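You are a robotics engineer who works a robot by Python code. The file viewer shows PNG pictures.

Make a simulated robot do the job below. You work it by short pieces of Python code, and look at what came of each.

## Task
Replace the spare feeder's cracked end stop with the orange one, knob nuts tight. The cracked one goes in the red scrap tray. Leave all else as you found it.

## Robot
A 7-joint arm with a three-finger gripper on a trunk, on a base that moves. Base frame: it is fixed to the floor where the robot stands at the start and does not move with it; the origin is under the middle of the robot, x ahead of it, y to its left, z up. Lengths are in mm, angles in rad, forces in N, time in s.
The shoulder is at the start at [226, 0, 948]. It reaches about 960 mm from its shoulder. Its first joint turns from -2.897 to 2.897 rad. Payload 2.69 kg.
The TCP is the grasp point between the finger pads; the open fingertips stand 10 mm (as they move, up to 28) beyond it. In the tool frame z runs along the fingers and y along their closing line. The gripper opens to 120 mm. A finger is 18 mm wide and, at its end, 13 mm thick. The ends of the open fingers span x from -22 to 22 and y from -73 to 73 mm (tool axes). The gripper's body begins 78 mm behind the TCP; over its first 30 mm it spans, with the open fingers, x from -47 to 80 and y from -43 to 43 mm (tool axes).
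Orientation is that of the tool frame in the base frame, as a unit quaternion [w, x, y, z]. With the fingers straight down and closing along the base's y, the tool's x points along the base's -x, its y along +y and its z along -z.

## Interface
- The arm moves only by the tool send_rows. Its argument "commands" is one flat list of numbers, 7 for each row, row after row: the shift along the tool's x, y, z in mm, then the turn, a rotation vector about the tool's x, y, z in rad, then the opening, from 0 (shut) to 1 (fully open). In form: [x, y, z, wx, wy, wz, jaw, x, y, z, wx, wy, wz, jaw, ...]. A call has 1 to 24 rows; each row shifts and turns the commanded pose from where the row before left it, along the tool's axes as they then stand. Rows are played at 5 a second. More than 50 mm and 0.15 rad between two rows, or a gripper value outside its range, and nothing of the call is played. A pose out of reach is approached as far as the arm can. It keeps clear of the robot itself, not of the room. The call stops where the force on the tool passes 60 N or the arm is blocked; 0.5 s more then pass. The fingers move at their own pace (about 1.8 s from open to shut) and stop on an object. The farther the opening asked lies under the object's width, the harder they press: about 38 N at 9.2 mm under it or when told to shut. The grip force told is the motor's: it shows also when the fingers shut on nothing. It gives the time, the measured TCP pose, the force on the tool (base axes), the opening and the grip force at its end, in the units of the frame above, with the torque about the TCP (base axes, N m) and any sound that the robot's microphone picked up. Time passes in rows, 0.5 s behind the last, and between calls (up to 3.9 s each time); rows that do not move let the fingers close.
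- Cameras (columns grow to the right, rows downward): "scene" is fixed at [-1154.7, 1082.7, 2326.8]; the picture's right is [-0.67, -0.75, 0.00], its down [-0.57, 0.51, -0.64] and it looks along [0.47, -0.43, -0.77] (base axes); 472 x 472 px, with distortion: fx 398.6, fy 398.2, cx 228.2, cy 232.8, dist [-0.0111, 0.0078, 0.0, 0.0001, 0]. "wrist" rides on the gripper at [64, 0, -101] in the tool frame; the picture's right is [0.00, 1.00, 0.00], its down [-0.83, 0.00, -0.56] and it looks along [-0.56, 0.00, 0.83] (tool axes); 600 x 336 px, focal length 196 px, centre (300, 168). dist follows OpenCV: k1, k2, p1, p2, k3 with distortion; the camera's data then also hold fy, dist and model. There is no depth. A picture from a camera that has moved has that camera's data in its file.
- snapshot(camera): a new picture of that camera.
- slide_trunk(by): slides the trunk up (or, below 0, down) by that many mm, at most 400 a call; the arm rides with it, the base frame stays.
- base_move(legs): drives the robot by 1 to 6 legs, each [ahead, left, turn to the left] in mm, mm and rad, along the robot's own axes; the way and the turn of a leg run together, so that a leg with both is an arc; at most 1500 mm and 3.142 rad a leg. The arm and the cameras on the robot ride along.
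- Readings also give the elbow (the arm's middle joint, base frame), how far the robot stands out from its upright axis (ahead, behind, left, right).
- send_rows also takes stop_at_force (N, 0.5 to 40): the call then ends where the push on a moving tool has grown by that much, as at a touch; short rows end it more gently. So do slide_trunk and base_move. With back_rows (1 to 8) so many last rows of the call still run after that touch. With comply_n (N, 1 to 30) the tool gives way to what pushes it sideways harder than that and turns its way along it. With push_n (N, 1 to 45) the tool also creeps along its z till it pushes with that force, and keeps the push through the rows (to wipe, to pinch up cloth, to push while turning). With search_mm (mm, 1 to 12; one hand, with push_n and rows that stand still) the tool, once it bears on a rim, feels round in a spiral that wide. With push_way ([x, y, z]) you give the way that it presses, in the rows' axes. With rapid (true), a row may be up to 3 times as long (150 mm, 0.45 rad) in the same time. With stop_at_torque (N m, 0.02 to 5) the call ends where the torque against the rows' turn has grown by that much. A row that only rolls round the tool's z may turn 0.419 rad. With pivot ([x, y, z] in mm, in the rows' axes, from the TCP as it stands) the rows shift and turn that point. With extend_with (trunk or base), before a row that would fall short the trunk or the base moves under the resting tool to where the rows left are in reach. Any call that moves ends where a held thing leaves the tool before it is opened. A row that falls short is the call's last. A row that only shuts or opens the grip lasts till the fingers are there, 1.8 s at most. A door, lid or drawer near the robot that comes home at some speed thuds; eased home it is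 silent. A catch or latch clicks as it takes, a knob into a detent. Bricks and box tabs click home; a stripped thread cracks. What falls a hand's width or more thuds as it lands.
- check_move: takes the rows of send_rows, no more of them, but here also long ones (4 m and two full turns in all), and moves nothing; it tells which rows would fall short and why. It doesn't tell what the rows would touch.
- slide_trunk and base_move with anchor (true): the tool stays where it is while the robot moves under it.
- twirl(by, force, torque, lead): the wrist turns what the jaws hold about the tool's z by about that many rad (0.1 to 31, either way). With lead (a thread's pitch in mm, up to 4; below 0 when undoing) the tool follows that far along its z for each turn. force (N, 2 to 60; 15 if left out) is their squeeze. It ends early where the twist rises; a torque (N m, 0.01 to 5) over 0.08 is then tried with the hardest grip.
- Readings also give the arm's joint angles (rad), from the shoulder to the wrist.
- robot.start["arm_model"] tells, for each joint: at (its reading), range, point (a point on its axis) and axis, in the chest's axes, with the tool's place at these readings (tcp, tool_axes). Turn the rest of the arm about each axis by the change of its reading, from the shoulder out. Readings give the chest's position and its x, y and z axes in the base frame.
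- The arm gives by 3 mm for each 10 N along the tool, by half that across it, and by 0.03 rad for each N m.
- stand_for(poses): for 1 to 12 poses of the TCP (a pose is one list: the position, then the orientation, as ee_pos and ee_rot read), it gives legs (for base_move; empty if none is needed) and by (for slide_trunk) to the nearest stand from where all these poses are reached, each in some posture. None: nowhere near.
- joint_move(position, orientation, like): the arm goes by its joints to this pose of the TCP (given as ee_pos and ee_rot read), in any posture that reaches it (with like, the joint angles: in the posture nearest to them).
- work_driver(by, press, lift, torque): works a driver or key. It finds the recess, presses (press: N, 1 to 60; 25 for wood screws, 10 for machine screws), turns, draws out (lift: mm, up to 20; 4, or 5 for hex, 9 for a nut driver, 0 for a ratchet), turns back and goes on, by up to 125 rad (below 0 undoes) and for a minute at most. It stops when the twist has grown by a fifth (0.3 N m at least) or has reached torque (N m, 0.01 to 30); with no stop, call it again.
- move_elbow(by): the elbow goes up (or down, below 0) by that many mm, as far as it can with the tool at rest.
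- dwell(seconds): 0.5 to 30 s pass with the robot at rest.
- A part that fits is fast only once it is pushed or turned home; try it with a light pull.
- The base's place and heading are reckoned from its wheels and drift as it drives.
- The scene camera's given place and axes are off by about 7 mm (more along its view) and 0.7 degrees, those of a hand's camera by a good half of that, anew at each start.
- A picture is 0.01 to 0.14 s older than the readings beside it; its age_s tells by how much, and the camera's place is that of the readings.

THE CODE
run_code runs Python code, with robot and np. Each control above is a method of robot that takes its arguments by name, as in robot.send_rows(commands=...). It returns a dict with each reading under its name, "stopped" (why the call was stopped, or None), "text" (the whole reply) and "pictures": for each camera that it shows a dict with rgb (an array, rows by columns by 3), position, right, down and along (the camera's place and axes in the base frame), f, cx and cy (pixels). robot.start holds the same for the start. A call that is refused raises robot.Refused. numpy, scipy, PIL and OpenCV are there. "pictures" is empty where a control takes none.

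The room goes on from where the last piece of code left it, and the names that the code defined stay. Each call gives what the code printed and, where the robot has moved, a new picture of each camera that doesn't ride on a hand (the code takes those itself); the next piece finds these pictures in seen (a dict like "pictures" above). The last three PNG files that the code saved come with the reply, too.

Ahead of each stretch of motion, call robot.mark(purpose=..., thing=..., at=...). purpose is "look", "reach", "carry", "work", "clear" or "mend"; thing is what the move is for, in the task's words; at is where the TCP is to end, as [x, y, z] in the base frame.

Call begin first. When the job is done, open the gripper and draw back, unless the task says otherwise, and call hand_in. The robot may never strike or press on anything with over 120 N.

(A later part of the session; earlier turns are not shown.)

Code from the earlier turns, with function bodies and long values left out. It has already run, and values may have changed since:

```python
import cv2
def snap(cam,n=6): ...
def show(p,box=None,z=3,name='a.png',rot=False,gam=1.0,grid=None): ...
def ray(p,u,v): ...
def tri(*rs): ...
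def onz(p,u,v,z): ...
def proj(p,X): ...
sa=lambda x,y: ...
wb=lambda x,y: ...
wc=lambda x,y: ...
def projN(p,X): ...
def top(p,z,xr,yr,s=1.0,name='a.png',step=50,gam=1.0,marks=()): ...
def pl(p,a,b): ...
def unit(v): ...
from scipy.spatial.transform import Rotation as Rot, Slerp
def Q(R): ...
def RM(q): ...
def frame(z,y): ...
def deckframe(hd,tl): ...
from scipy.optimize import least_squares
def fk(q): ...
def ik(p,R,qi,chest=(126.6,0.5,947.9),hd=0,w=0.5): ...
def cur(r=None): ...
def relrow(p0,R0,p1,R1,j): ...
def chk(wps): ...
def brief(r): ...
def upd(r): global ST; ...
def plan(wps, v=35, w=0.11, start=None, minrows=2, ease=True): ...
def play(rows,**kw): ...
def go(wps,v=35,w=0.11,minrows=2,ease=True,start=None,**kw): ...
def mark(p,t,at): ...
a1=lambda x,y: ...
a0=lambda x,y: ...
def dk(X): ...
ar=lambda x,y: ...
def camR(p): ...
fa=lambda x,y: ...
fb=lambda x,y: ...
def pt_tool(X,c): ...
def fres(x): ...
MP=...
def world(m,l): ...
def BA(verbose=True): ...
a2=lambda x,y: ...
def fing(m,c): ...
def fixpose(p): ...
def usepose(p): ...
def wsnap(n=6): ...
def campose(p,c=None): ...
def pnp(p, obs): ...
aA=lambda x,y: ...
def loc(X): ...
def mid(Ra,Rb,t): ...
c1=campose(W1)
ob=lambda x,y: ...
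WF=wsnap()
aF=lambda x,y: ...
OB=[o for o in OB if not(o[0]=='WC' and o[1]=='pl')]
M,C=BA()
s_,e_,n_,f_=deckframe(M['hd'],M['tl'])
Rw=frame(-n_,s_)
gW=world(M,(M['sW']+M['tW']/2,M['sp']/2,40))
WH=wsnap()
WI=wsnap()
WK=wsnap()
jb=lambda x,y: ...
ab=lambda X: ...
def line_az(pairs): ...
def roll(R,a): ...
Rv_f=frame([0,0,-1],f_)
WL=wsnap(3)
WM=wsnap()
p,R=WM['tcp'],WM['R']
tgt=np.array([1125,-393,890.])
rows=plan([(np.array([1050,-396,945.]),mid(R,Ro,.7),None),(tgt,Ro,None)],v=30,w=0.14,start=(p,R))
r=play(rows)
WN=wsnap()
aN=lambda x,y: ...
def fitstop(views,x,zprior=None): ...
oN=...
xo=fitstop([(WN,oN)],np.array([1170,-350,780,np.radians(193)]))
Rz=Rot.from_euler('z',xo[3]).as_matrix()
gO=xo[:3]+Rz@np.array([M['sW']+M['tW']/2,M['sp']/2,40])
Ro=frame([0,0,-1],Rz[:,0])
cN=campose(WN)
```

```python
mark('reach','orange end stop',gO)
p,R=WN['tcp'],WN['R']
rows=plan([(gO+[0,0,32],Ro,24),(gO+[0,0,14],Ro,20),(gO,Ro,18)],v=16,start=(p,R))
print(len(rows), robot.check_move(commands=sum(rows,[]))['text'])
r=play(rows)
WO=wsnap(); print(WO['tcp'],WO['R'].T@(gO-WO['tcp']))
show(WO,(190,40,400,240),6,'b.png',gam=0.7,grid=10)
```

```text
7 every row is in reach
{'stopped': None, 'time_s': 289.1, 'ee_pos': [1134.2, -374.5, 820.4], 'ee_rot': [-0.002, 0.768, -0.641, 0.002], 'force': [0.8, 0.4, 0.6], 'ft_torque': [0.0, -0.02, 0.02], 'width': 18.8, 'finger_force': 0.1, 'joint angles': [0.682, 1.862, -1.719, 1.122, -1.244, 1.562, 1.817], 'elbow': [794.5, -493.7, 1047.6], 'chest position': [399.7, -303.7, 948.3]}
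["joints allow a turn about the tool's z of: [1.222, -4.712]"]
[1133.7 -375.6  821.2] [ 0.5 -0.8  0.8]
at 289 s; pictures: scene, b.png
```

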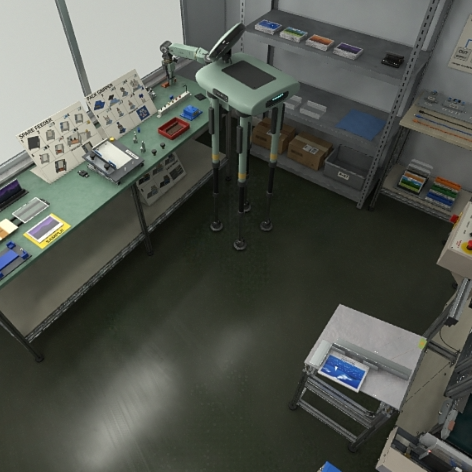

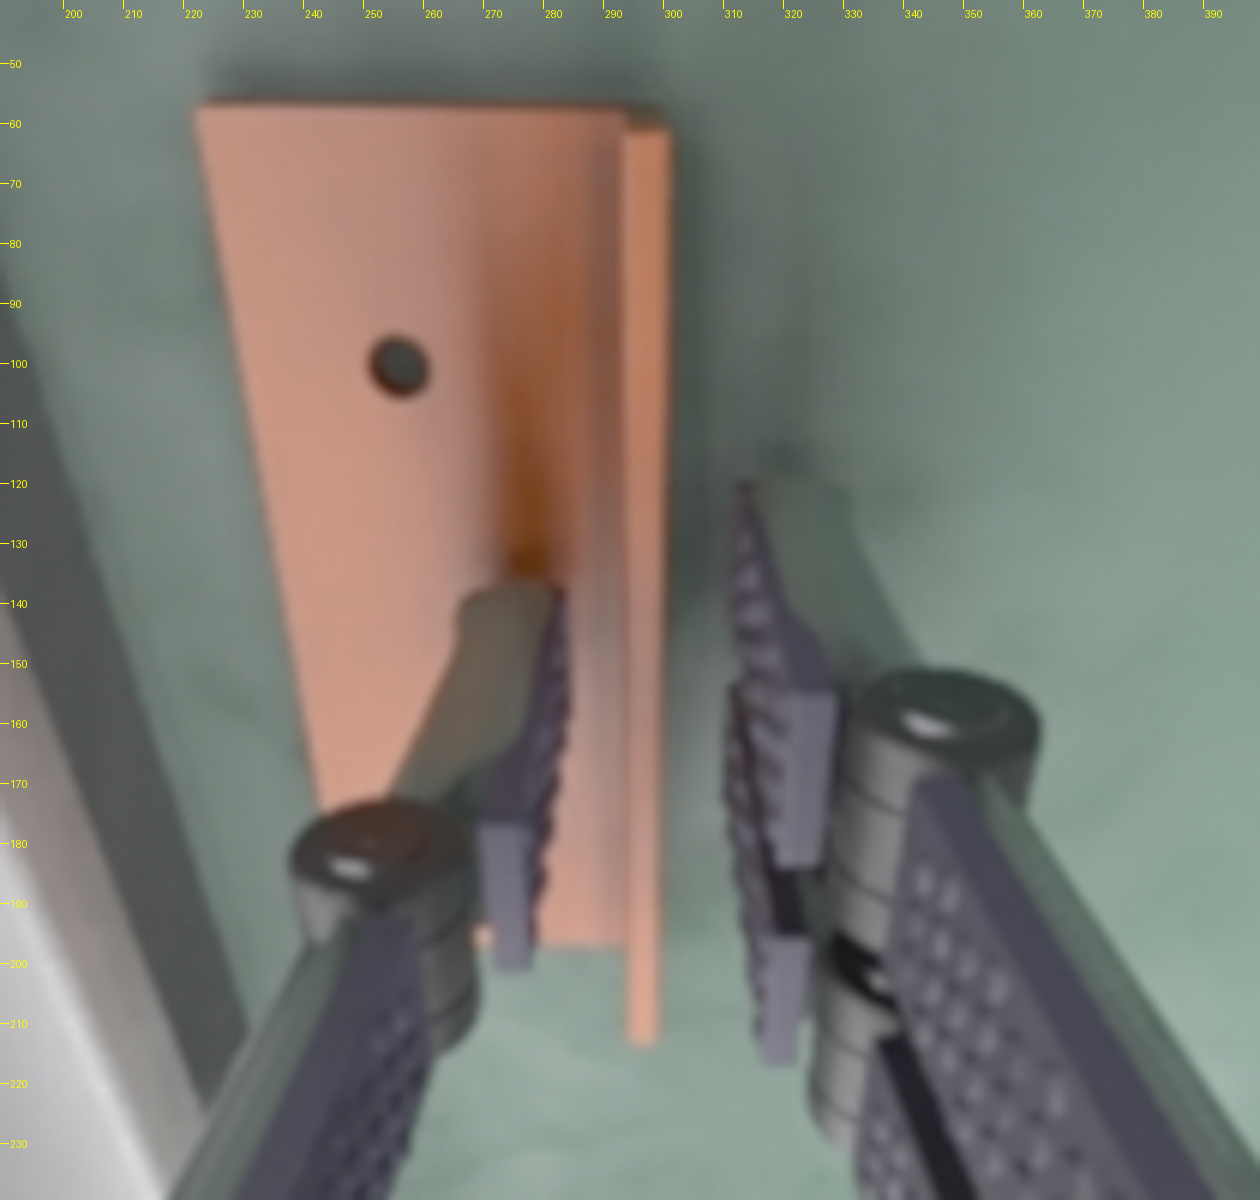

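```python
r=play([[0,0,0,0,0,0,0.0]]*2)
WP=wsnap(3); show(WP,(190,40,400,240),5,'c.png',gam=0.7,grid=10)
assert 2<r['width']<6
mark('carry','orange end stop',[970,-395,965])
p,R=WP['tcp'],WP['R']
rows=plan([(p+[-1,0,25],R,None),(p+[-25,-4,85],roll(R,-0.1),None),(np.array([1050,-390,955.]),roll(R,-0.8),None),(np.array([970,-395,965.]),roll(R,-1.5),None)],v=32,w=0.14,start=(p,R))
print(len(rows), robot.check_move(commands=sum(rows,[]))['text'])
r=play(rows)
WQ=wsnap(); show(WQ,(190,40,400,240),6,'b.png',gam=0.7,grid=10)
```

```text
{'stopped': None, 'time_s': 290.3, 'ee_pos': [1134.8, -375.1, 821.1], 'ee_rot': [-0.002, 0.768, -0.641, 0.002], 'force': [0.4, 0.1, -0.1], 'ft_torque': [0.03, 0.06, -0.02], 'width': 3.9, 'finger_force': 35.8, 'joint angles': [0.679, 1.862, -1.719, 1.119, -1.246, 1.562, 1.817], 'elbow': [795.2, -494.1, 1044.0], 'chest position': [399.8, -303.7, 948.3]}
['mean force: [0.11, 0.07, -0.18]', "joints allow a turn about the tool's z of: [1.222, -4.712]"]
15 every row is in reach
{'stopped': None, 'time_s': 293.7, 'ee_pos': [969.5, -395.9, 963.1], 'ee_rot': [0.0, 0.999, 0.052, 0.004], 'force': [-0.3, -0.4, -0.1], 'ft_torque': [0.0, 0.02, 0.02], 'width': 3.9, 'finger_force': 36.1, 'joint angles': [1.115, 1.955, -1.258, 1.66, -1.152, 1.817, 0.559], 'elbow': [680.3, -583.9, 1091.5], 'chest position': [400.6, -303.8, 948.5]}
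["joints allow a turn about the tool's z of: [2.443, -3.491]"]
at 294 s; pictures: scene, c.png, b.png
```

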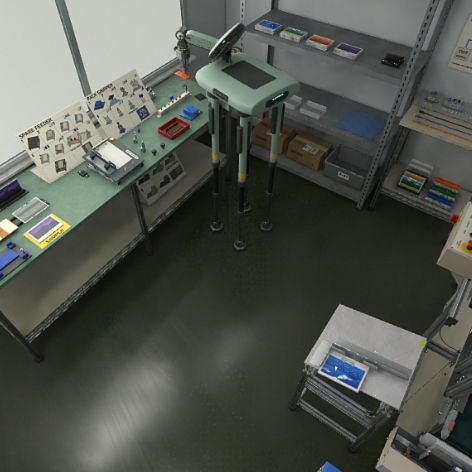

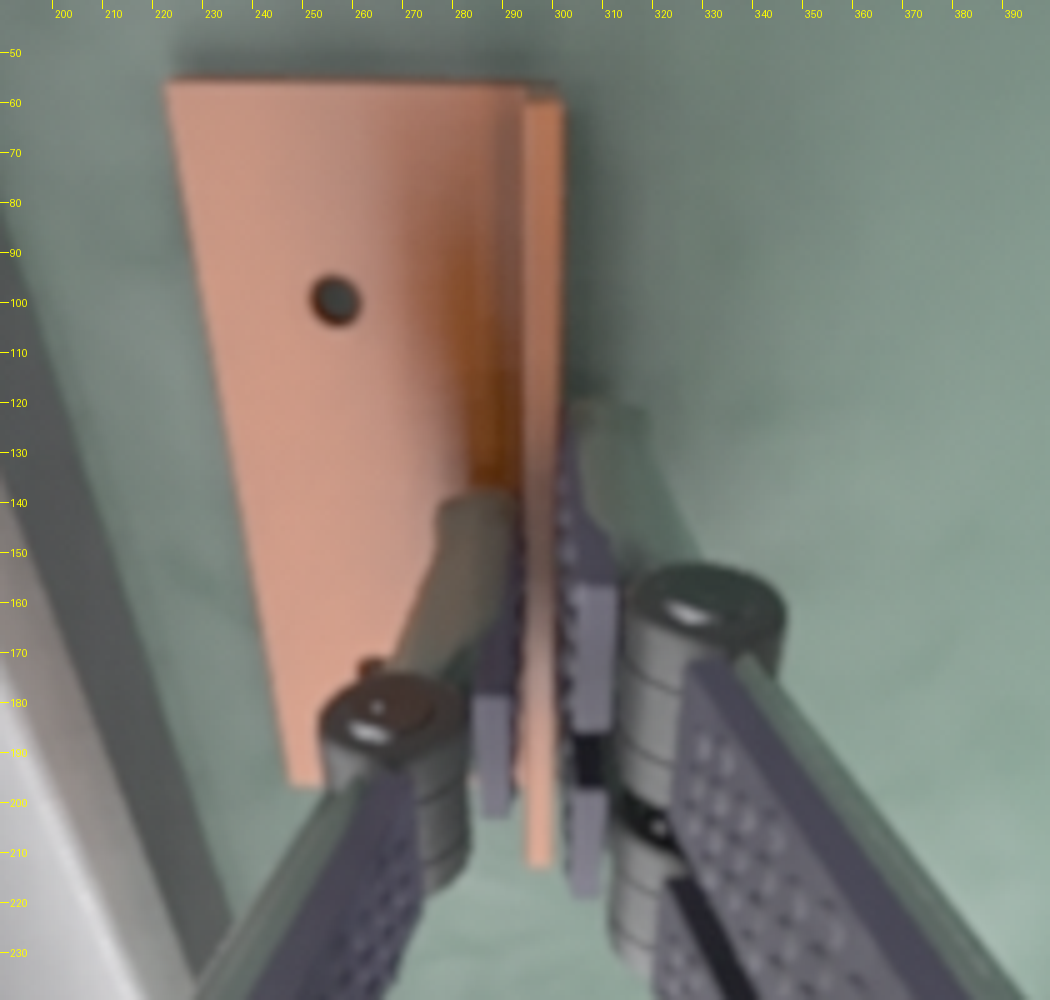

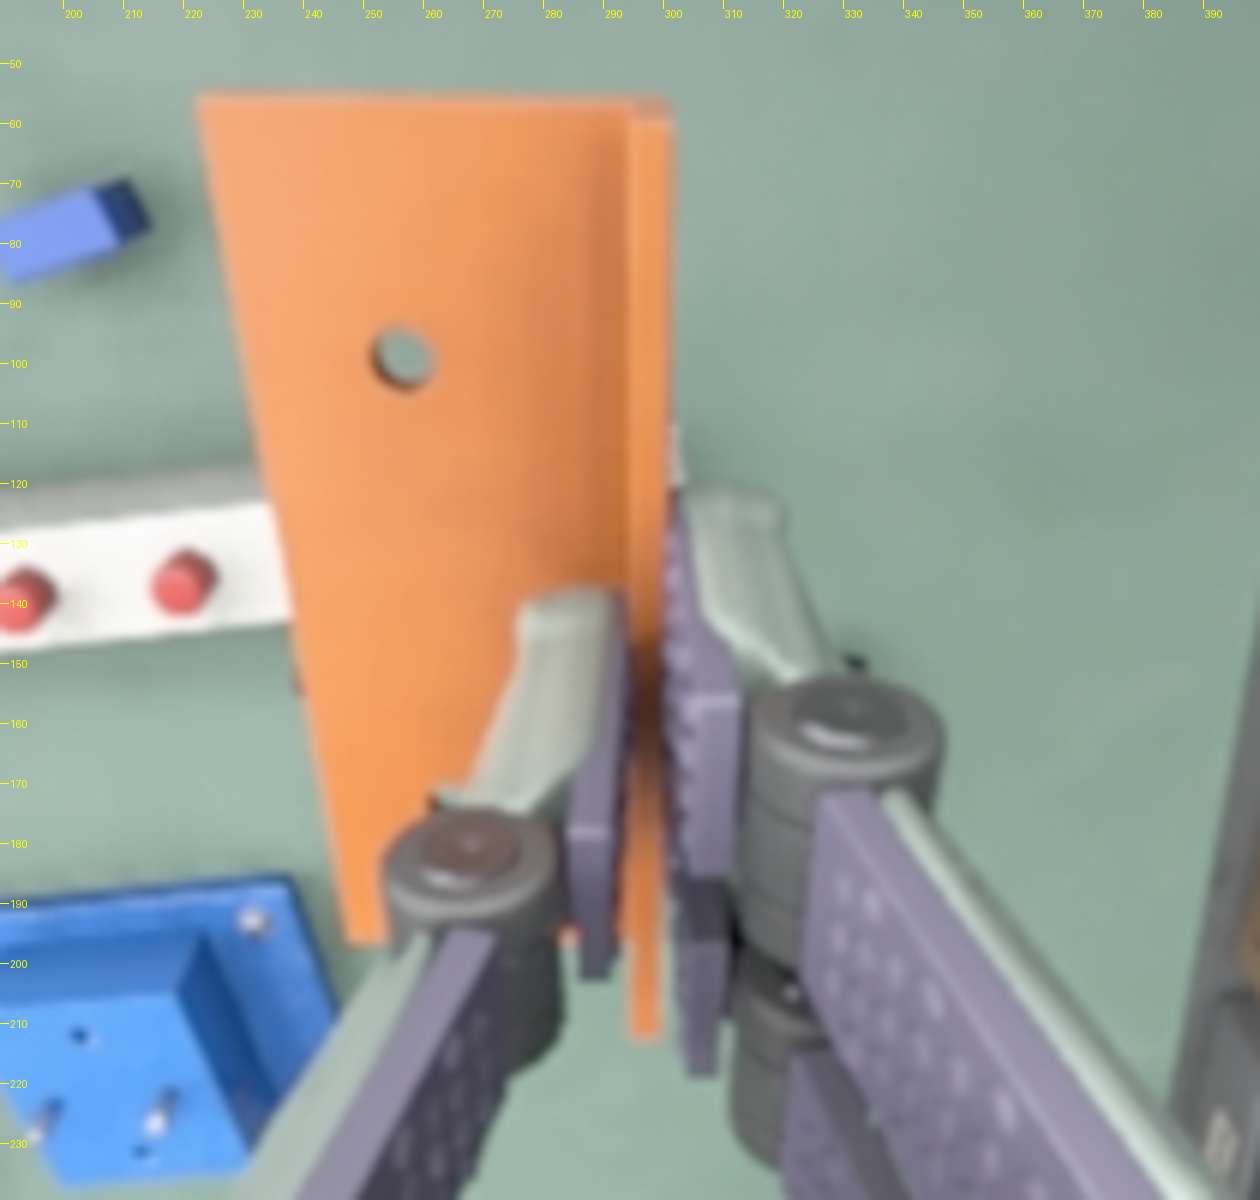

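```python
mark('carry','orange end stop',gW)
r=robot.base_move(legs=[[-270,303,0]]); upd(r); print(r['robot x, y, heading'])
WR=wsnap(3); p,R=WR['tcp'],WR['R']
pre=world(M,(28+40,31,90))
rows=plan([(np.array([640,110,960.]),mid(R,Rw,.55),None),(pre-45*e_+12*n_,mid(R,Rw,.97),None),(pre,Rw,None)],v=38,w=0.14,start=(p,R))
print(len(rows), robot.check_move(commands=sum(rows,[]))['text'])
r=play(rows)
WS=wsnap(); print(loc(WS['tcp']))
show(WS,None,2.5,'a.png',rot=True)
show(WS,(170,40,380,240),6,'b.png',gam=0.7,grid=10)
```

```text
{'stopped': None, 'time_s': 296.8, 'ee_pos': [697.9, -96.8, 962.2], 'ee_rot': [-0.001, 0.999, 0.052, 0.003], 'force': [0.0, 0.1, -0.4], 'ft_torque': [-0.03, 0.01, -0.03], 'width': 3.9, 'finger_force': 35.6, 'joint angles': [1.114, 1.955, -1.26, 1.656, -1.152, 1.817, 0.559], 'elbow': [404.4, -281.8, 1095.1], 'chest position': [127.1, -5.0, 949.3]}
[-1.0, -5.7, 0.006]
16 every row is in reach
{'stopped': None, 'time_s': 300.5, 'ee_pos': [560.0, 375.0, 923.7], 'ee_rot': [0.07, 0.621, 0.776, 0.085], 'force': [0.0, -0.4, -1.1], 'ft_torque': [-0.03, 0.0, -0.01], 'width': 3.9, 'finger_force': 35.6, 'joint angles': [0.068, 1.965, -1.342, 1.784, -1.356, 1.693, -0.024], 'elbow': [558.7, 8.0, 1091.3], 'chest position': [126.6, -4.6, 949.1]}
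["joints allow a turn about the tool's z of: [2.967, -2.967]"]
[68.5 31.5 89.2]
at 301 s; pictures: scene, a.png, b.png
```

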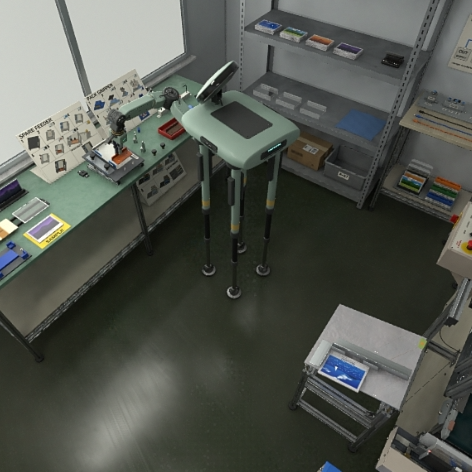

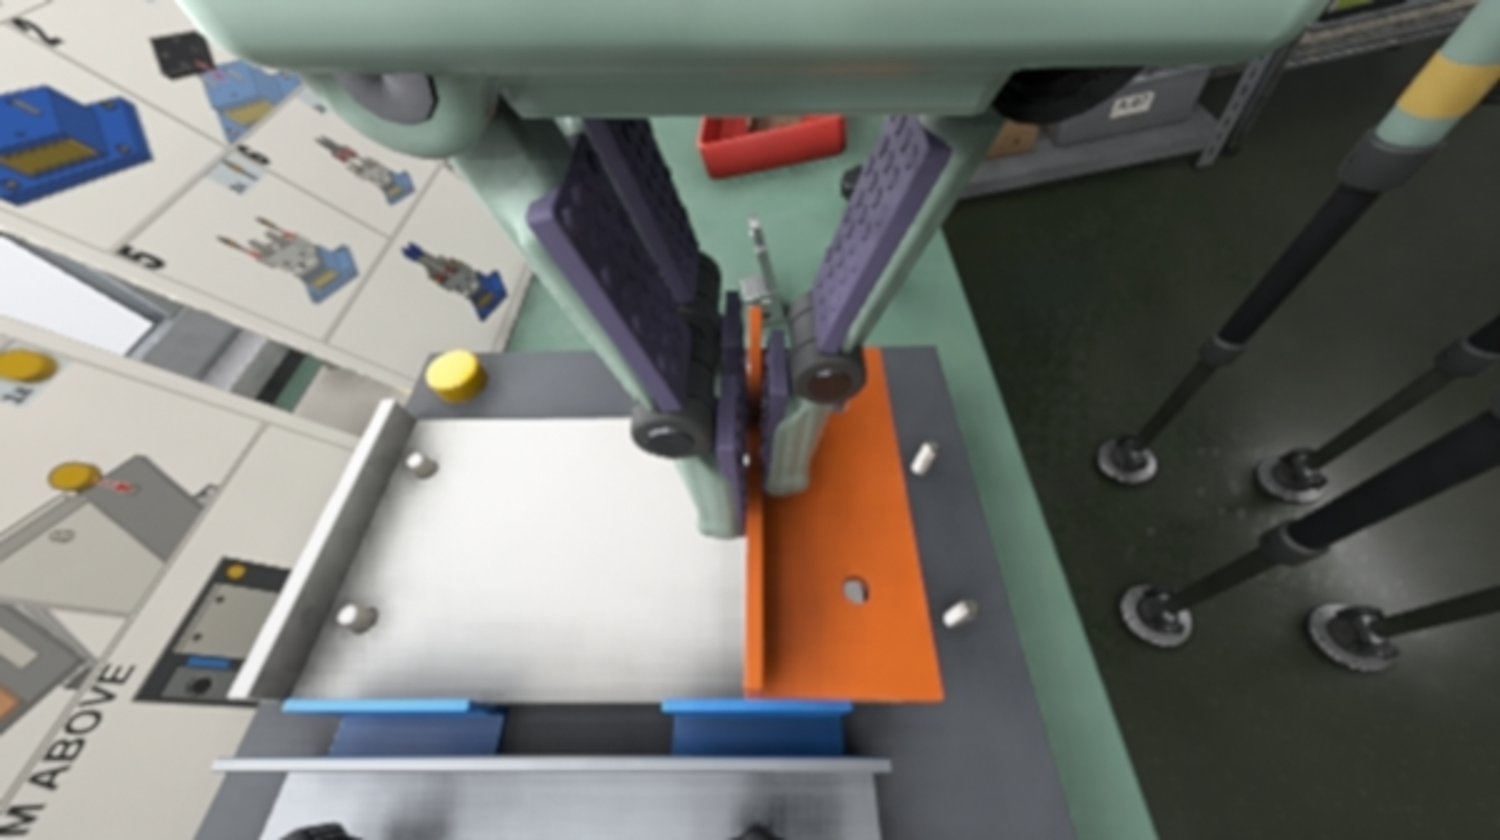

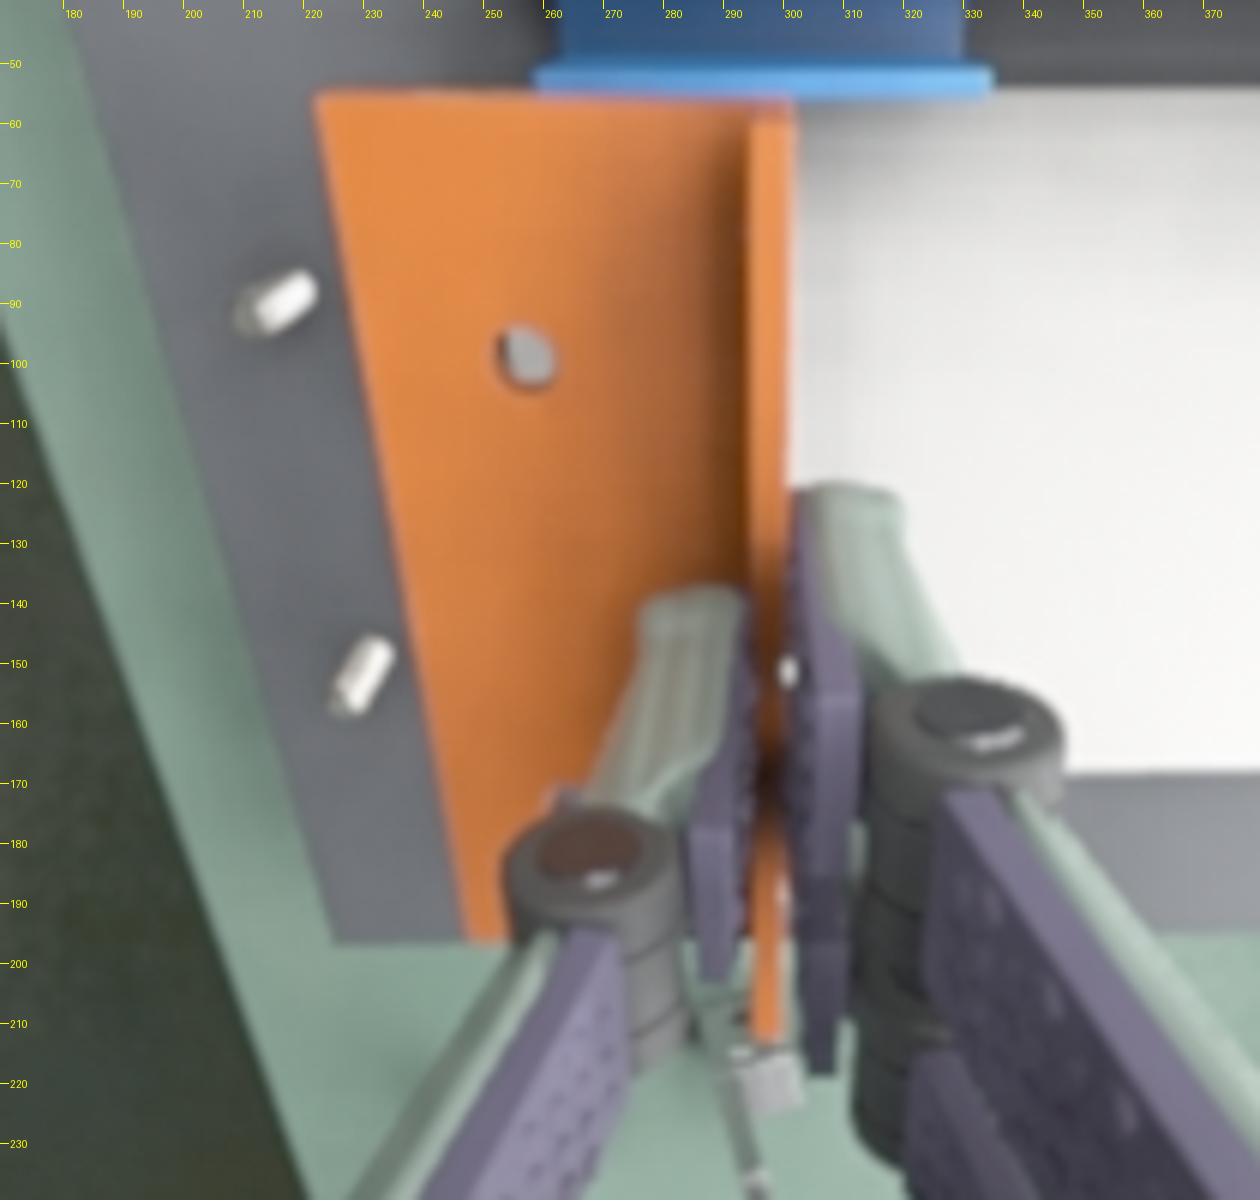

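```python
aS=lambda x,y:(170+x/6,40+y/6)
MP['sA0']=lambda m:(0,m['sp'],0); MP['sB0']=lambda m:(0,0,0)
M0=dict(M)
def refit(views,Mb):
    def res(x):
        m=dict(Mb); m['ox']+=x[0];m['oy']+=x[1];m['oz']+=x[2];m['hd']+=x[3]; r=[]
        for i,(p,obs) in enumerate(views):
            d=x[4+6*i:10+6*i]; Rt=p['R']@Rot.from_rotvec(d[3:]).as_matrix()
            for k,uv in obs: r+=list((pt_tool(Rt.T@(world(m,MP[k](m))-p['tcp']-d[:3]),C)-uv)/.5)
            r+=list(d[:3]/.6)+list(d[3:]/.002)
        return np.r_[r,x[2]/1.]
    r=least_squares(res,np.zeros(4+6*len(views))); x=r.x; print('shift',x[:4].round(2).tolist(),r.fun)
    m=dict(Mb); m['ox']+=x[0];m['oy']+=x[1];m['oz']+=x[2];m['hd']+=x[3]; return m
oS=[(k,aS(*v)) for k,v in [('sA',(252,316)),('sA0',(299,290)),('sB',(345,702)),('sB0',(378,652)),('dFR',(335,944))]]+[('sc1',ar(414,460)),('sc2',ar(347,614))]
M=refit([(WS,oS)],M0)
s_,e_,n_,f_=deckframe(M['hd'],M['tl']); Rk=frame(-n_,e_); Rw=frame(-n_,s_)
def inhand(obs):
    R0=np.array([[0,1,0],[1,0,0],[0,0,-1.]])
    def res(x):
        R=Rot.from_rotvec(x[3:]).as_matrix()@R0
        return np.r_[np.concatenate([pt_tool(x[:3]+R@(np.array(MP[k](M))-[28,31.15,0]),C)-uv for k,uv in obs]),x[3:]/.02]
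    r=least_squares(res,np.array([0,0,40,0,0,0.])); print(r.x[:3].round(2).tolist(),np.degrees(r.x[3:]).round(2).tolist(),r.fun); return r.x
aI=lambda x,y:(190+x/6,40+y/6)
hI=inhand([(k,aI(*v)) for k,v in [('flL',(188,102)),('hA',(400,370)),('wLf',(631,127)),('wLb',(677,127)),('wRf',(636,1052)),('wRb',(660,1052)),('flR',(347,952))]])
hS=inhand([(k,aS(*v)) for k,v in [('flL',(313,91)),('hA',(524,358)),('wLf',(751,118)),('wLb',(796,118)),('wRf',(753,1043)),('wRb',(779,1043)),('flR',(468,943))]])
```

```text
shift [-2.18, -2.48, -0.91, 0.09] [ 0.4  0.8 -0.3 -0.6 -0.1  0.7 -0.8 -0.5  0.3 -0.5 -0.2  0.   0.6  0.1
  0.   0.   0.5 -0.3  0.3  0.1 -0.9]
[0.59, -0.14, 39.73] [0.35, -0.04, 0.11] [-0.  -0.2  0.2 -0.1  0.8  0.1 -1.   0.1  0.3  0.1 -0.2  0.1  0.1 -0.1
  0.3 -0.   0.1]
[1.2, -0.1, 40.93] [-0.0, -0.09, 0.26] [-0.  -0.  -0.1  0.3  0.9 -0.1 -0.9 -0.   0.5  0.1 -0.3  0.1  0.  -0.3
 -0.  -0.1  0.2]
at 301 s; pictures: none, as the robot has not moved
```

```python
Rw2=roll(Rw,-np.radians(0.2))
t1=world(M,(28.0,30.3,74)); t2=world(M,(28.0,30.3,64))
r=go([(t1,Rw2,None),(t2,Rw2,None)],v=16,start=(WS['tcp'],WS['R']))
WT=wsnap(); print(loc(WT['tcp']),np.degrees(Rot.from_matrix(WT['R'].T@Rw).as_rotvec()))
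show(WT,None,2.5,'a.png',rot=True)
show(WT,(190,40,400,240),6,'b.png',gam=0.7,grid=10)
show(WT,(240,82,274,116),25,'c.png',gam=0.7,grid=5)
print((pt_tool(WT['R'].T@(world(M,MP['sA'](M))-WT['tcp']),C)-[240,82])*25)
```

```text
{'stopped': None, 'time_s': 302.0, 'ee_pos': [523.0, 364.3, 889.2], 'ee_rot': [0.068, 0.617, 0.78, 0.082], 'force': [0.0, -0.4, -0.3], 'ft_torque': [0.03, 0.01, 0.01], 'width': 3.9, 'finger_force': 35.9, 'joint angles': [0.082, 1.943, -1.361, 1.929, -1.363, 1.651, 0.087], 'elbow': [562.2, 4.8, 1087.9], 'chest position': [126.6, -4.6, 949.1]}
["joints allow a turn about the tool's z of: [2.967, -2.967]"]
[28.4 30.5 64.2] [-0.3  0.4  0.5]
[487.  370.2]
at 302 s; pictures: scene, a.png, b.png, c.png
```

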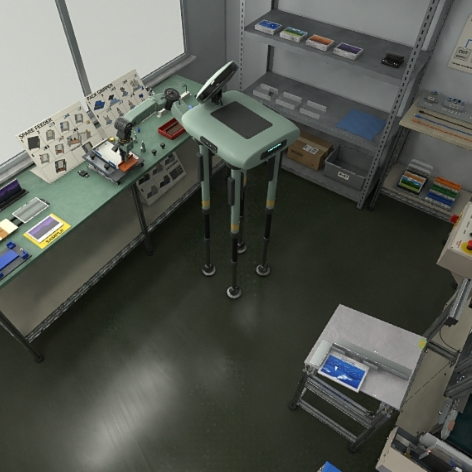

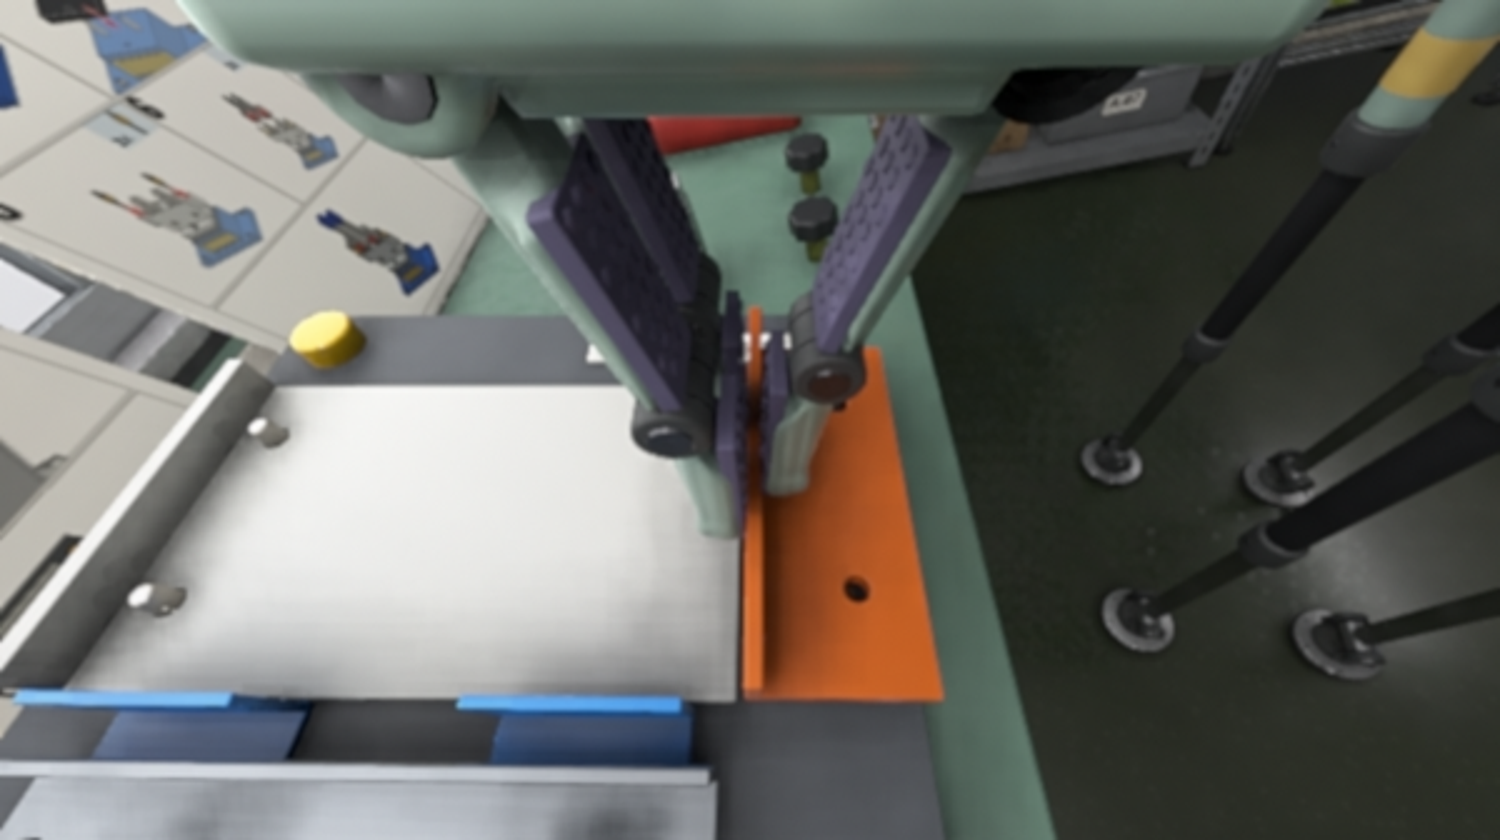

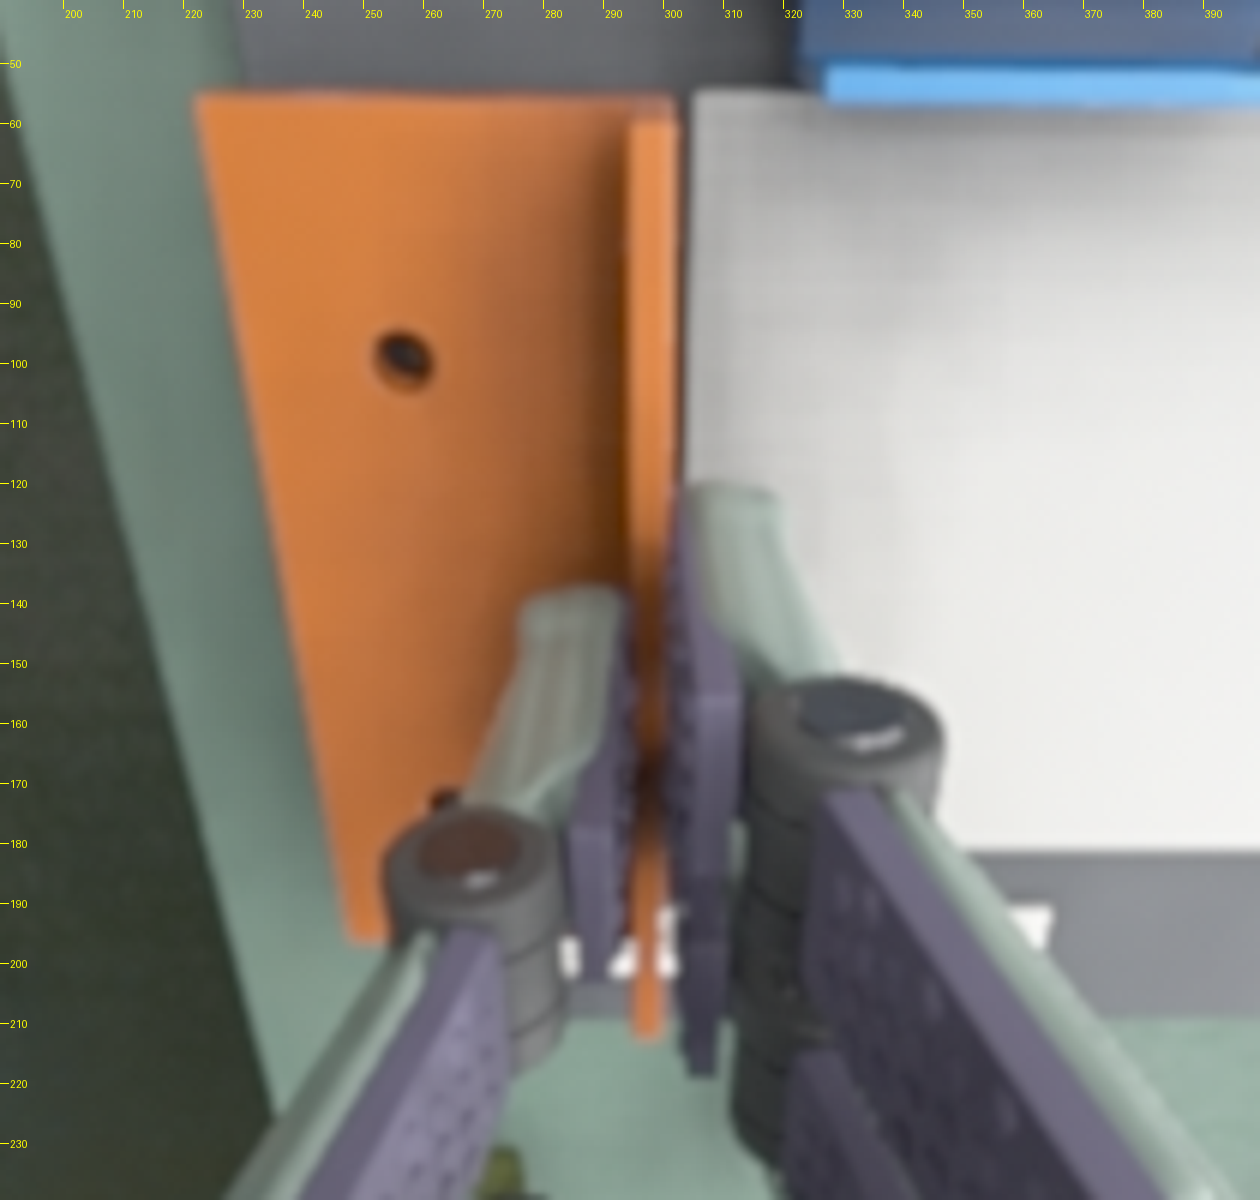

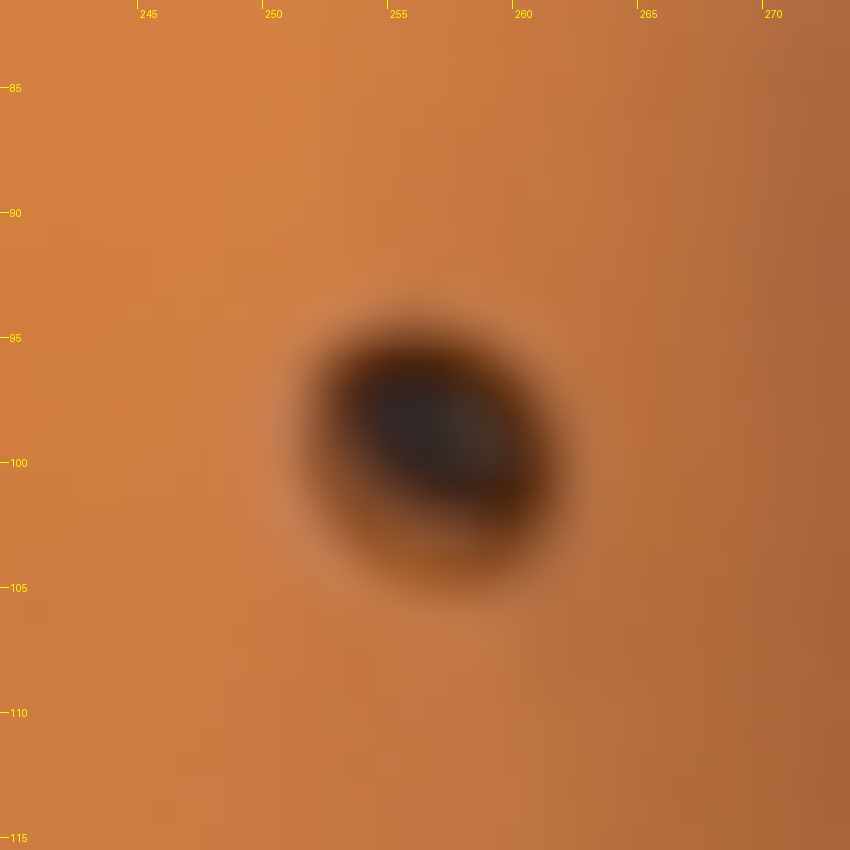

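```python
def gray(p): return np.clip(p['rgb'].mean(2),0,255).astype(np.uint8)
def track(pa,pb,uv,guess,win=11):
    a=np.array(uv,np.float32).reshape(-1,1,2)-.5; b=np.array(guess,np.float32).reshape(-1,1,2)-.5
    A=gray(pa).astype(float);B=gray(pb).astype(float)
    b,st,er=cv2.calcOpticalFlowPyrLK(gray(pa),gray(pb),a,b.copy(),winSize=(win,win),maxLevel=0,flags=cv2.OPTFLOW_USE_INITIAL_FLOW,criteria=(3,50,0.001))
    return b.reshape(-1,2)+.5
def locm(m,X):
    s,e,n,f=deckframe(m['hd'],m['tl']); X=np.array(X)-world(m,(0,0,0)); return np.array([X@s,X@e,X@n])
def onn(p,m,uv,h):
    s,e,n,f=deckframe(m['hd'],m['tl']); o,d=ray(campose(p),*uv); t=(h-(o-world(m,(0,0,0)))@n)/(d@n); return locm(m,o+t*d)
Mtmp=M; M=M0; qF=pnp(WF,[(o[1],o[2]) for o in OB if o[0]=='WF']); M=Mtmp
FT=[(ar(740,696),2.3),(ar(685,701),28.5),(ar(465,701),28.5),(ar(238,698),28.5),(ar(28,698),28.5),(ar(714,772),31.3),(ar(260,428),8.7),(ar(147,598),8.7),(ar(330,338),10),(ar(276,387),2.3),(ar(237,364),25),(ar(720,780),3)]
L3=[onn(qF,M0,uv,h) for uv,h in FT]
def relpose(p,m,drop=()):
    g=[pt_tool(p['R'].T@(world(m,l)-p['tcp']),C) for l in L3]
    uv=track(WF,p,[u for u,h in FT],g); idx=[i for i in range(len(L3)) if i not in drop]
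    def f(d):
        Rt=p['R']@Rot.from_rotvec(d[3:]).as_matrix()
        return np.r_[np.concatenate([(pt_tool(Rt.T@(world(m,L3[i])-p['tcp']-d[:3]),C)-uv[i])/.4 for i in idx]),d[:3]/3,d[3:]/.004]
    r=least_squares(f,np.zeros(6),loss='soft_l1'); Rt=p['R']@Rot.from_rotvec(r.x[3:]).as_matrix(); t=p['tcp']+r.x[:3]
    s,e,n,_=deckframe(m['hd'],m['tl'])
    print('tcp',locm(m,t).round(2).tolist(),'rot',np.degrees(Rot.from_matrix(frame(-n,s).T@Rt).as_rotvec()).round(2).tolist(),'res',(r.fun[:-6]*.4)); return t,Rt
def holes(t,Rt,h,m):
    R=Rot.from_rotvec(h[3:]).as_matrix()@np.array([[0,1,0],[1,0,0],[0,0,-1.]])
    return [locm(m,t+Rt@(h[:3]+R@(np.array([0,y,0])-[28,31.15,0]))).round(2).tolist() for y in (0,62.3)]
for nme,p,m,h in [('WH',WH,M0,hI),('WI',WI,M0,hI),('WT',WT,M,hS)]:
    t,Rt=relpose(p,m); print(nme,'holes',holes(t,Rt,h,m))
```

```text
pnp [ 0.6 -0.1 -0.1] [0.  0.1 0. ] [-0.3  0.6  0.4 -0.5  0.2  0.3 -0.2 -0.1  0.2  0.1 -0.1 -0.5  0.  -0.
 -0.  -0.2 -0.   0.3]
tcp [29.03, 30.88, 40.83] rot [0.11, -0.19, -0.26] res [ 0.2 -0.3 -0.   0.2  0.  -0.1  0.5  0.1 -0.3  0.7 -0.1 -0.5 -0.5 -0.4
 -0.3 -0.1  0.3 -0.6  0.5 -0.1  0.9  0.4 -0.4  0.4]
WH holes [[0.9, 0.12, 1.45], [0.74, 62.42, 1.21]]
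tcp [29.6, 30.77, 63.7] rot [-0.19, 0.05, -0.29] res [ 0.5  0.1 -0.5 -0.2  0.6 -0.2  0.2  0.  -0.1 -0.2 -0.3  0.  -0.1  0.1
  0.1  0.1 -0.3 -0.1  0.7  0.2 -0.4 -0.1  0.1  0.7]
WI holes [[1.68, 0.16, 24.05], [1.49, 62.46, 24.07]]
tcp [27.23, 31.73, 63.77] rot [0.33, -0.34, -0.15] res [ 0.2  0.  -0.2  0.   0.3 -0.2  0.2  0.  -0.3 -0.  -0.1  0.   0.1 -0.1
  0.1  0.1 -0.3 -0.2  0.5  0.2 -0.3  0.1 -0.1 -0. ]
WT holes [[-1.17, 1.6, 23.22], [-1.05, 63.9, 22.76]]
at 302 s; pictures: none, as the robot has not moved
```

```python
r=play([[-1.0,0.9,1.2,-0.002,0.002,0,0],[-0.65,0.5,1.0,-0.002,0.002,0,0]],stop_at_force=3)
WU=wsnap(); t,Rt=relpose(WU,M); print('holes',holes(t,Rt,hS,M), loc(WU['tcp']))
show(WU,(240,82,274,116),25,'c.png',gam=0.7,grid=5)
```

```text
{'stopped': None, 'time_s': 302.7, 'ee_pos': [526.5, 362.2, 888.8], 'ee_rot': [0.069, 0.617, 0.779, 0.087], 'force': [0.1, 1.0, -2.2], 'ft_torque': [-0.01, 0.01, 0.0], 'width': 3.9, 'finger_force': 36.1, 'joint angles': [0.094, 1.939, -1.36, 1.939, -1.372, 1.644, 0.087], 'elbow': [562.4, -0.2, 1084.2], 'chest position': [126.6, -4.7, 949.1]}
["joints allow a turn about the tool's z of: [2.967, -2.967]"]
tcp [28.48, 29.29, 62.5] rot [-0.18, 0.02, -0.05] res [ 0.5  0.1 -0.1 -0.   0.4 -0.3 -0.1  0.1  0.3 -0.6 -0.2 -0.1 -0.2 -0.
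 -0.2  0.3 -0.5  0.   0.5  0.2 -0.3  0.   0.   1.2]
holes [[0.39, -0.54, 21.52], [0.62, 61.76, 21.45]] [29.1 27.8 62.5]
at 303 s; pictures: scene, c.png
```

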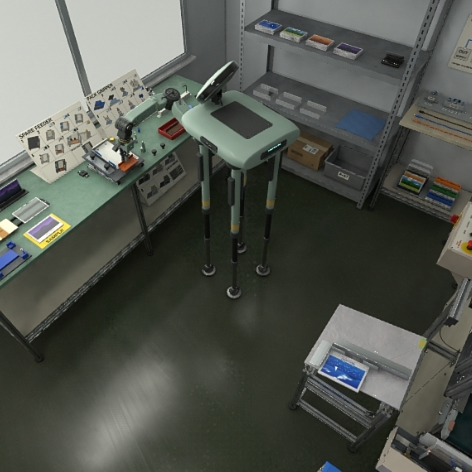

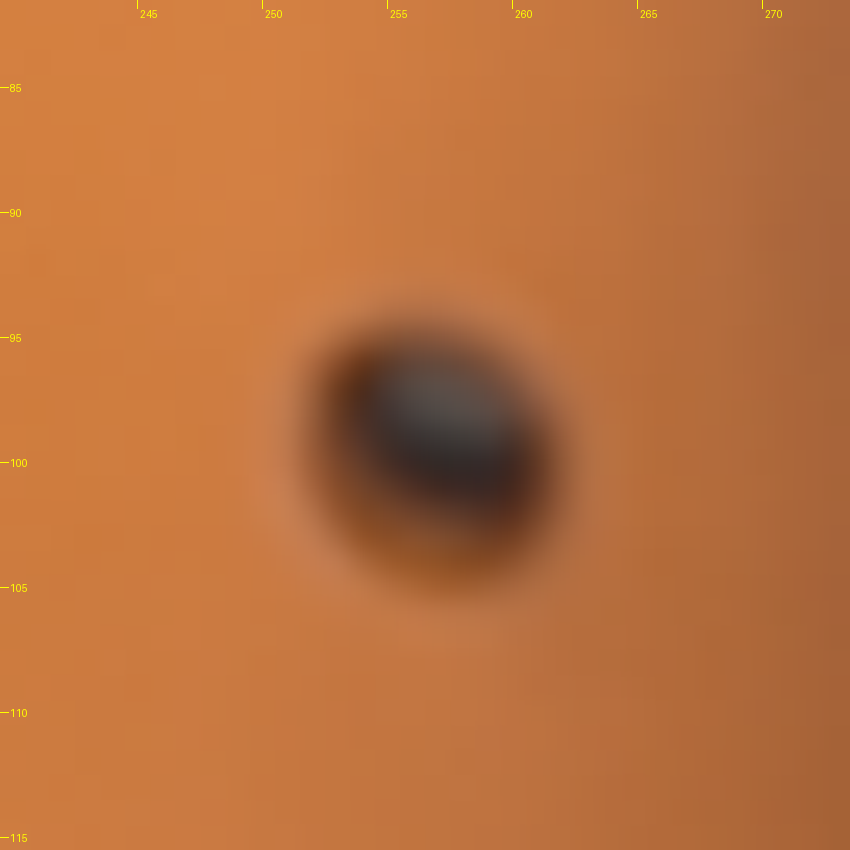

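```python
mark('work','orange end stop',world(M,(28,30.3,41)))
rows=[[0.4,-0.1,1.2,0,0,0,0]]+[[0,0,1.2,0,0,0,0]]*4+[[0,0,2.4,0,0,0,0]]*5+[[0,0,1.2,0,0,0,0]]*6
r=play(rows,stop_at_force=7)
WV=wsnap(); t,Rt=relpose(WV,M); print('holes',holes(t,Rt,hS,M), loc(WV['tcp']))
show(WV,(190,40,400,240),6,'b.png',gam=0.7,grid=10)
```

```text
{'stopped': "stopped in row 16: the force on the tool changed by as much as was asked; the commanded pose now lies on the row's line, as far along as the tool got", 'time_s': 306.3, 'ee_pos': [530.3, 362.5, 869.7], 'ee_rot': [0.069, 0.617, 0.779, 0.086], 'force': [-1.3, 1.1, -0.1], 'ft_torque': [0.02, 0.06, 0.02], 'width': 3.9, 'finger_force': 36.6, 'joint angles': [0.093, 1.918, -1.396, 1.95, -1.403, 1.618, 0.089], 'elbow': [563.7, 3.2, 1076.9], 'chest position': [126.8, -4.8, 949.1]}
["joints allow a turn about the tool's z of: [2.967, -2.967]", "stopped in row 16: the force on the tool changed by as much as was asked; the commanded pose now lies on the row's line, as far along as the tool got"]
tcp [28.87, 29.67, 42.98] rot [-0.06, 0.08, -0.12] res [ 0.1  0.1  0.1 -0.1  0.1 -0.3 -0.3 -0.1  4.4  1.5  0.  -0.3 -0.8 -0.3
 -1.3  0.1  0.1 -0.9  0.7 -0.   0.   0.7 -0.3  1.2]
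holes [[0.73, -0.15, 2.03], [0.88, 62.15, 2.02]] [31.  28.6 43.6]
at 306 s; pictures: scene, b.png
```

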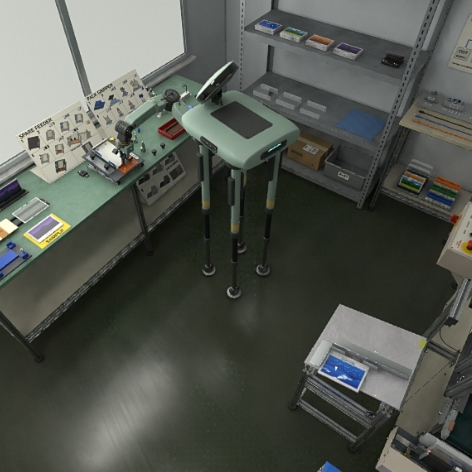

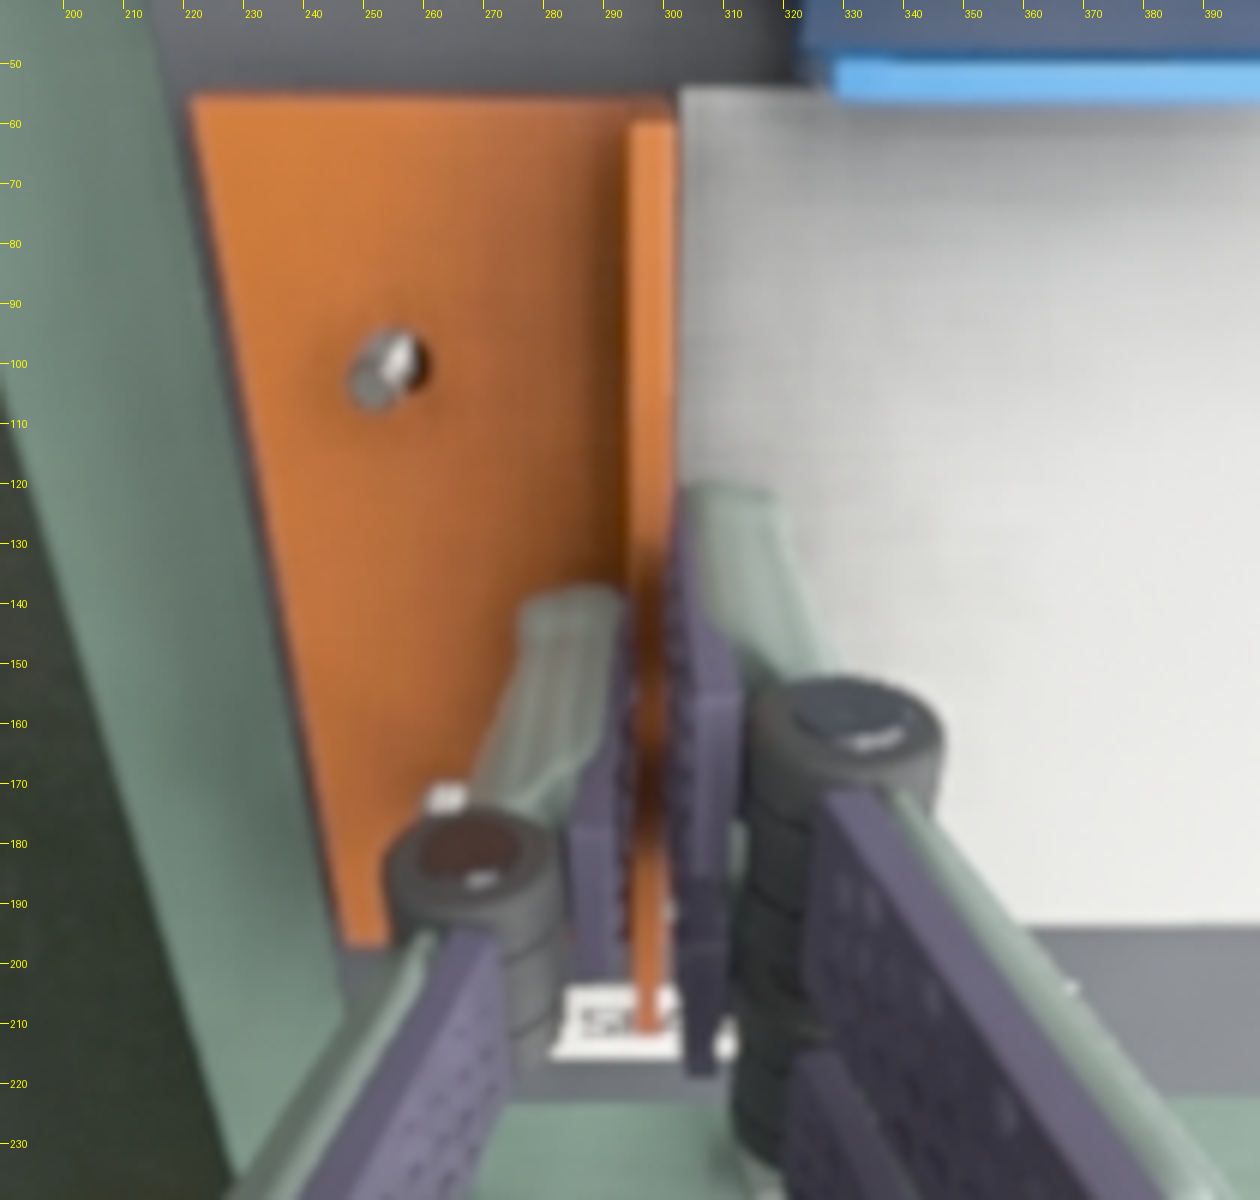

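```python
mark('clear','orange end stop',world(M,(28,30,80)))
play([[0,0,0,0,0,0,18/120]])
WW=wsnap(); show(WW,(190,40,400,240),5,'c.png',gam=0.7,grid=10)
Rv=frame([0,0,-1],e_)
sh=np.array([-1.5,-3.2,0]); pA=np.array([550.9,168.8,830.5])+sh
p,R=WW['tcp'],WW['R']
mark('reach','left knob nut',pA)
rows=plan([(p+24*n_,R,20),(p+48*n_-45*e_,mid(R,Rv,.25),30),(pA+[-10,25,80],mid(R,Rv,.88),44),(pA+[0,0,48],Rv,46),(pA+[0,0,24],Rv,46)],v=32,w=0.135,start=(p,R))
print(len(rows), robot.check_move(commands=sum(rows,[]))['text'])
r=play(rows)
WX=wsnap(); print(WX['tcp'])
show(WX,None,2.5,'a.png',rot=True)
show(WX,(255,100,345,180),14,'b.png',gam=0.6,grid=10)
```

```text
{'stopped': None, 'time_s': 307.1, 'ee_pos': [532.6, 364.7, 869.2], 'ee_rot': [0.067, 0.617, 0.779, 0.086], 'force': [-0.6, 1.0, -0.5], 'ft_torque': [-0.02, -0.01, 0.01], 'width': 17.8, 'finger_force': 0.1, 'joint angles': [0.094, 1.916, -1.396, 1.95, -1.403, 1.618, 0.087], 'elbow': [565.1, -0.4, 1076.7], 'chest position': [126.9, -4.8, 949.1]}
['mean force: [-0.01, 0.26, 0.26]', "joints allow a turn about the tool's z of: [2.967, -2.967]"]
15 every row is in reach
{'stopped': None, 'time_s': 310.7, 'ee_pos': [550.3, 166.4, 854.8], 'ee_rot': [-0.001, -0.114, 0.994, 0.0], 'force': [-0.4, 0.7, 0.4], 'ft_torque': [-0.02, -0.01, 0.0], 'width': 45.5, 'finger_force': 0.0, 'joint angles': [0.67, 1.805, -1.267, 2.19, -1.201, 1.676, -1.787], 'elbow': [522.2, -192.9, 1043.4], 'chest position': [126.8, -5.0, 947.5]}
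["joints allow a turn about the tool's z of: [4.887, -1.222]"]
[549.3 166.3 854.9]
at 311 s; pictures: scene, c.png, a.png, b.png
```

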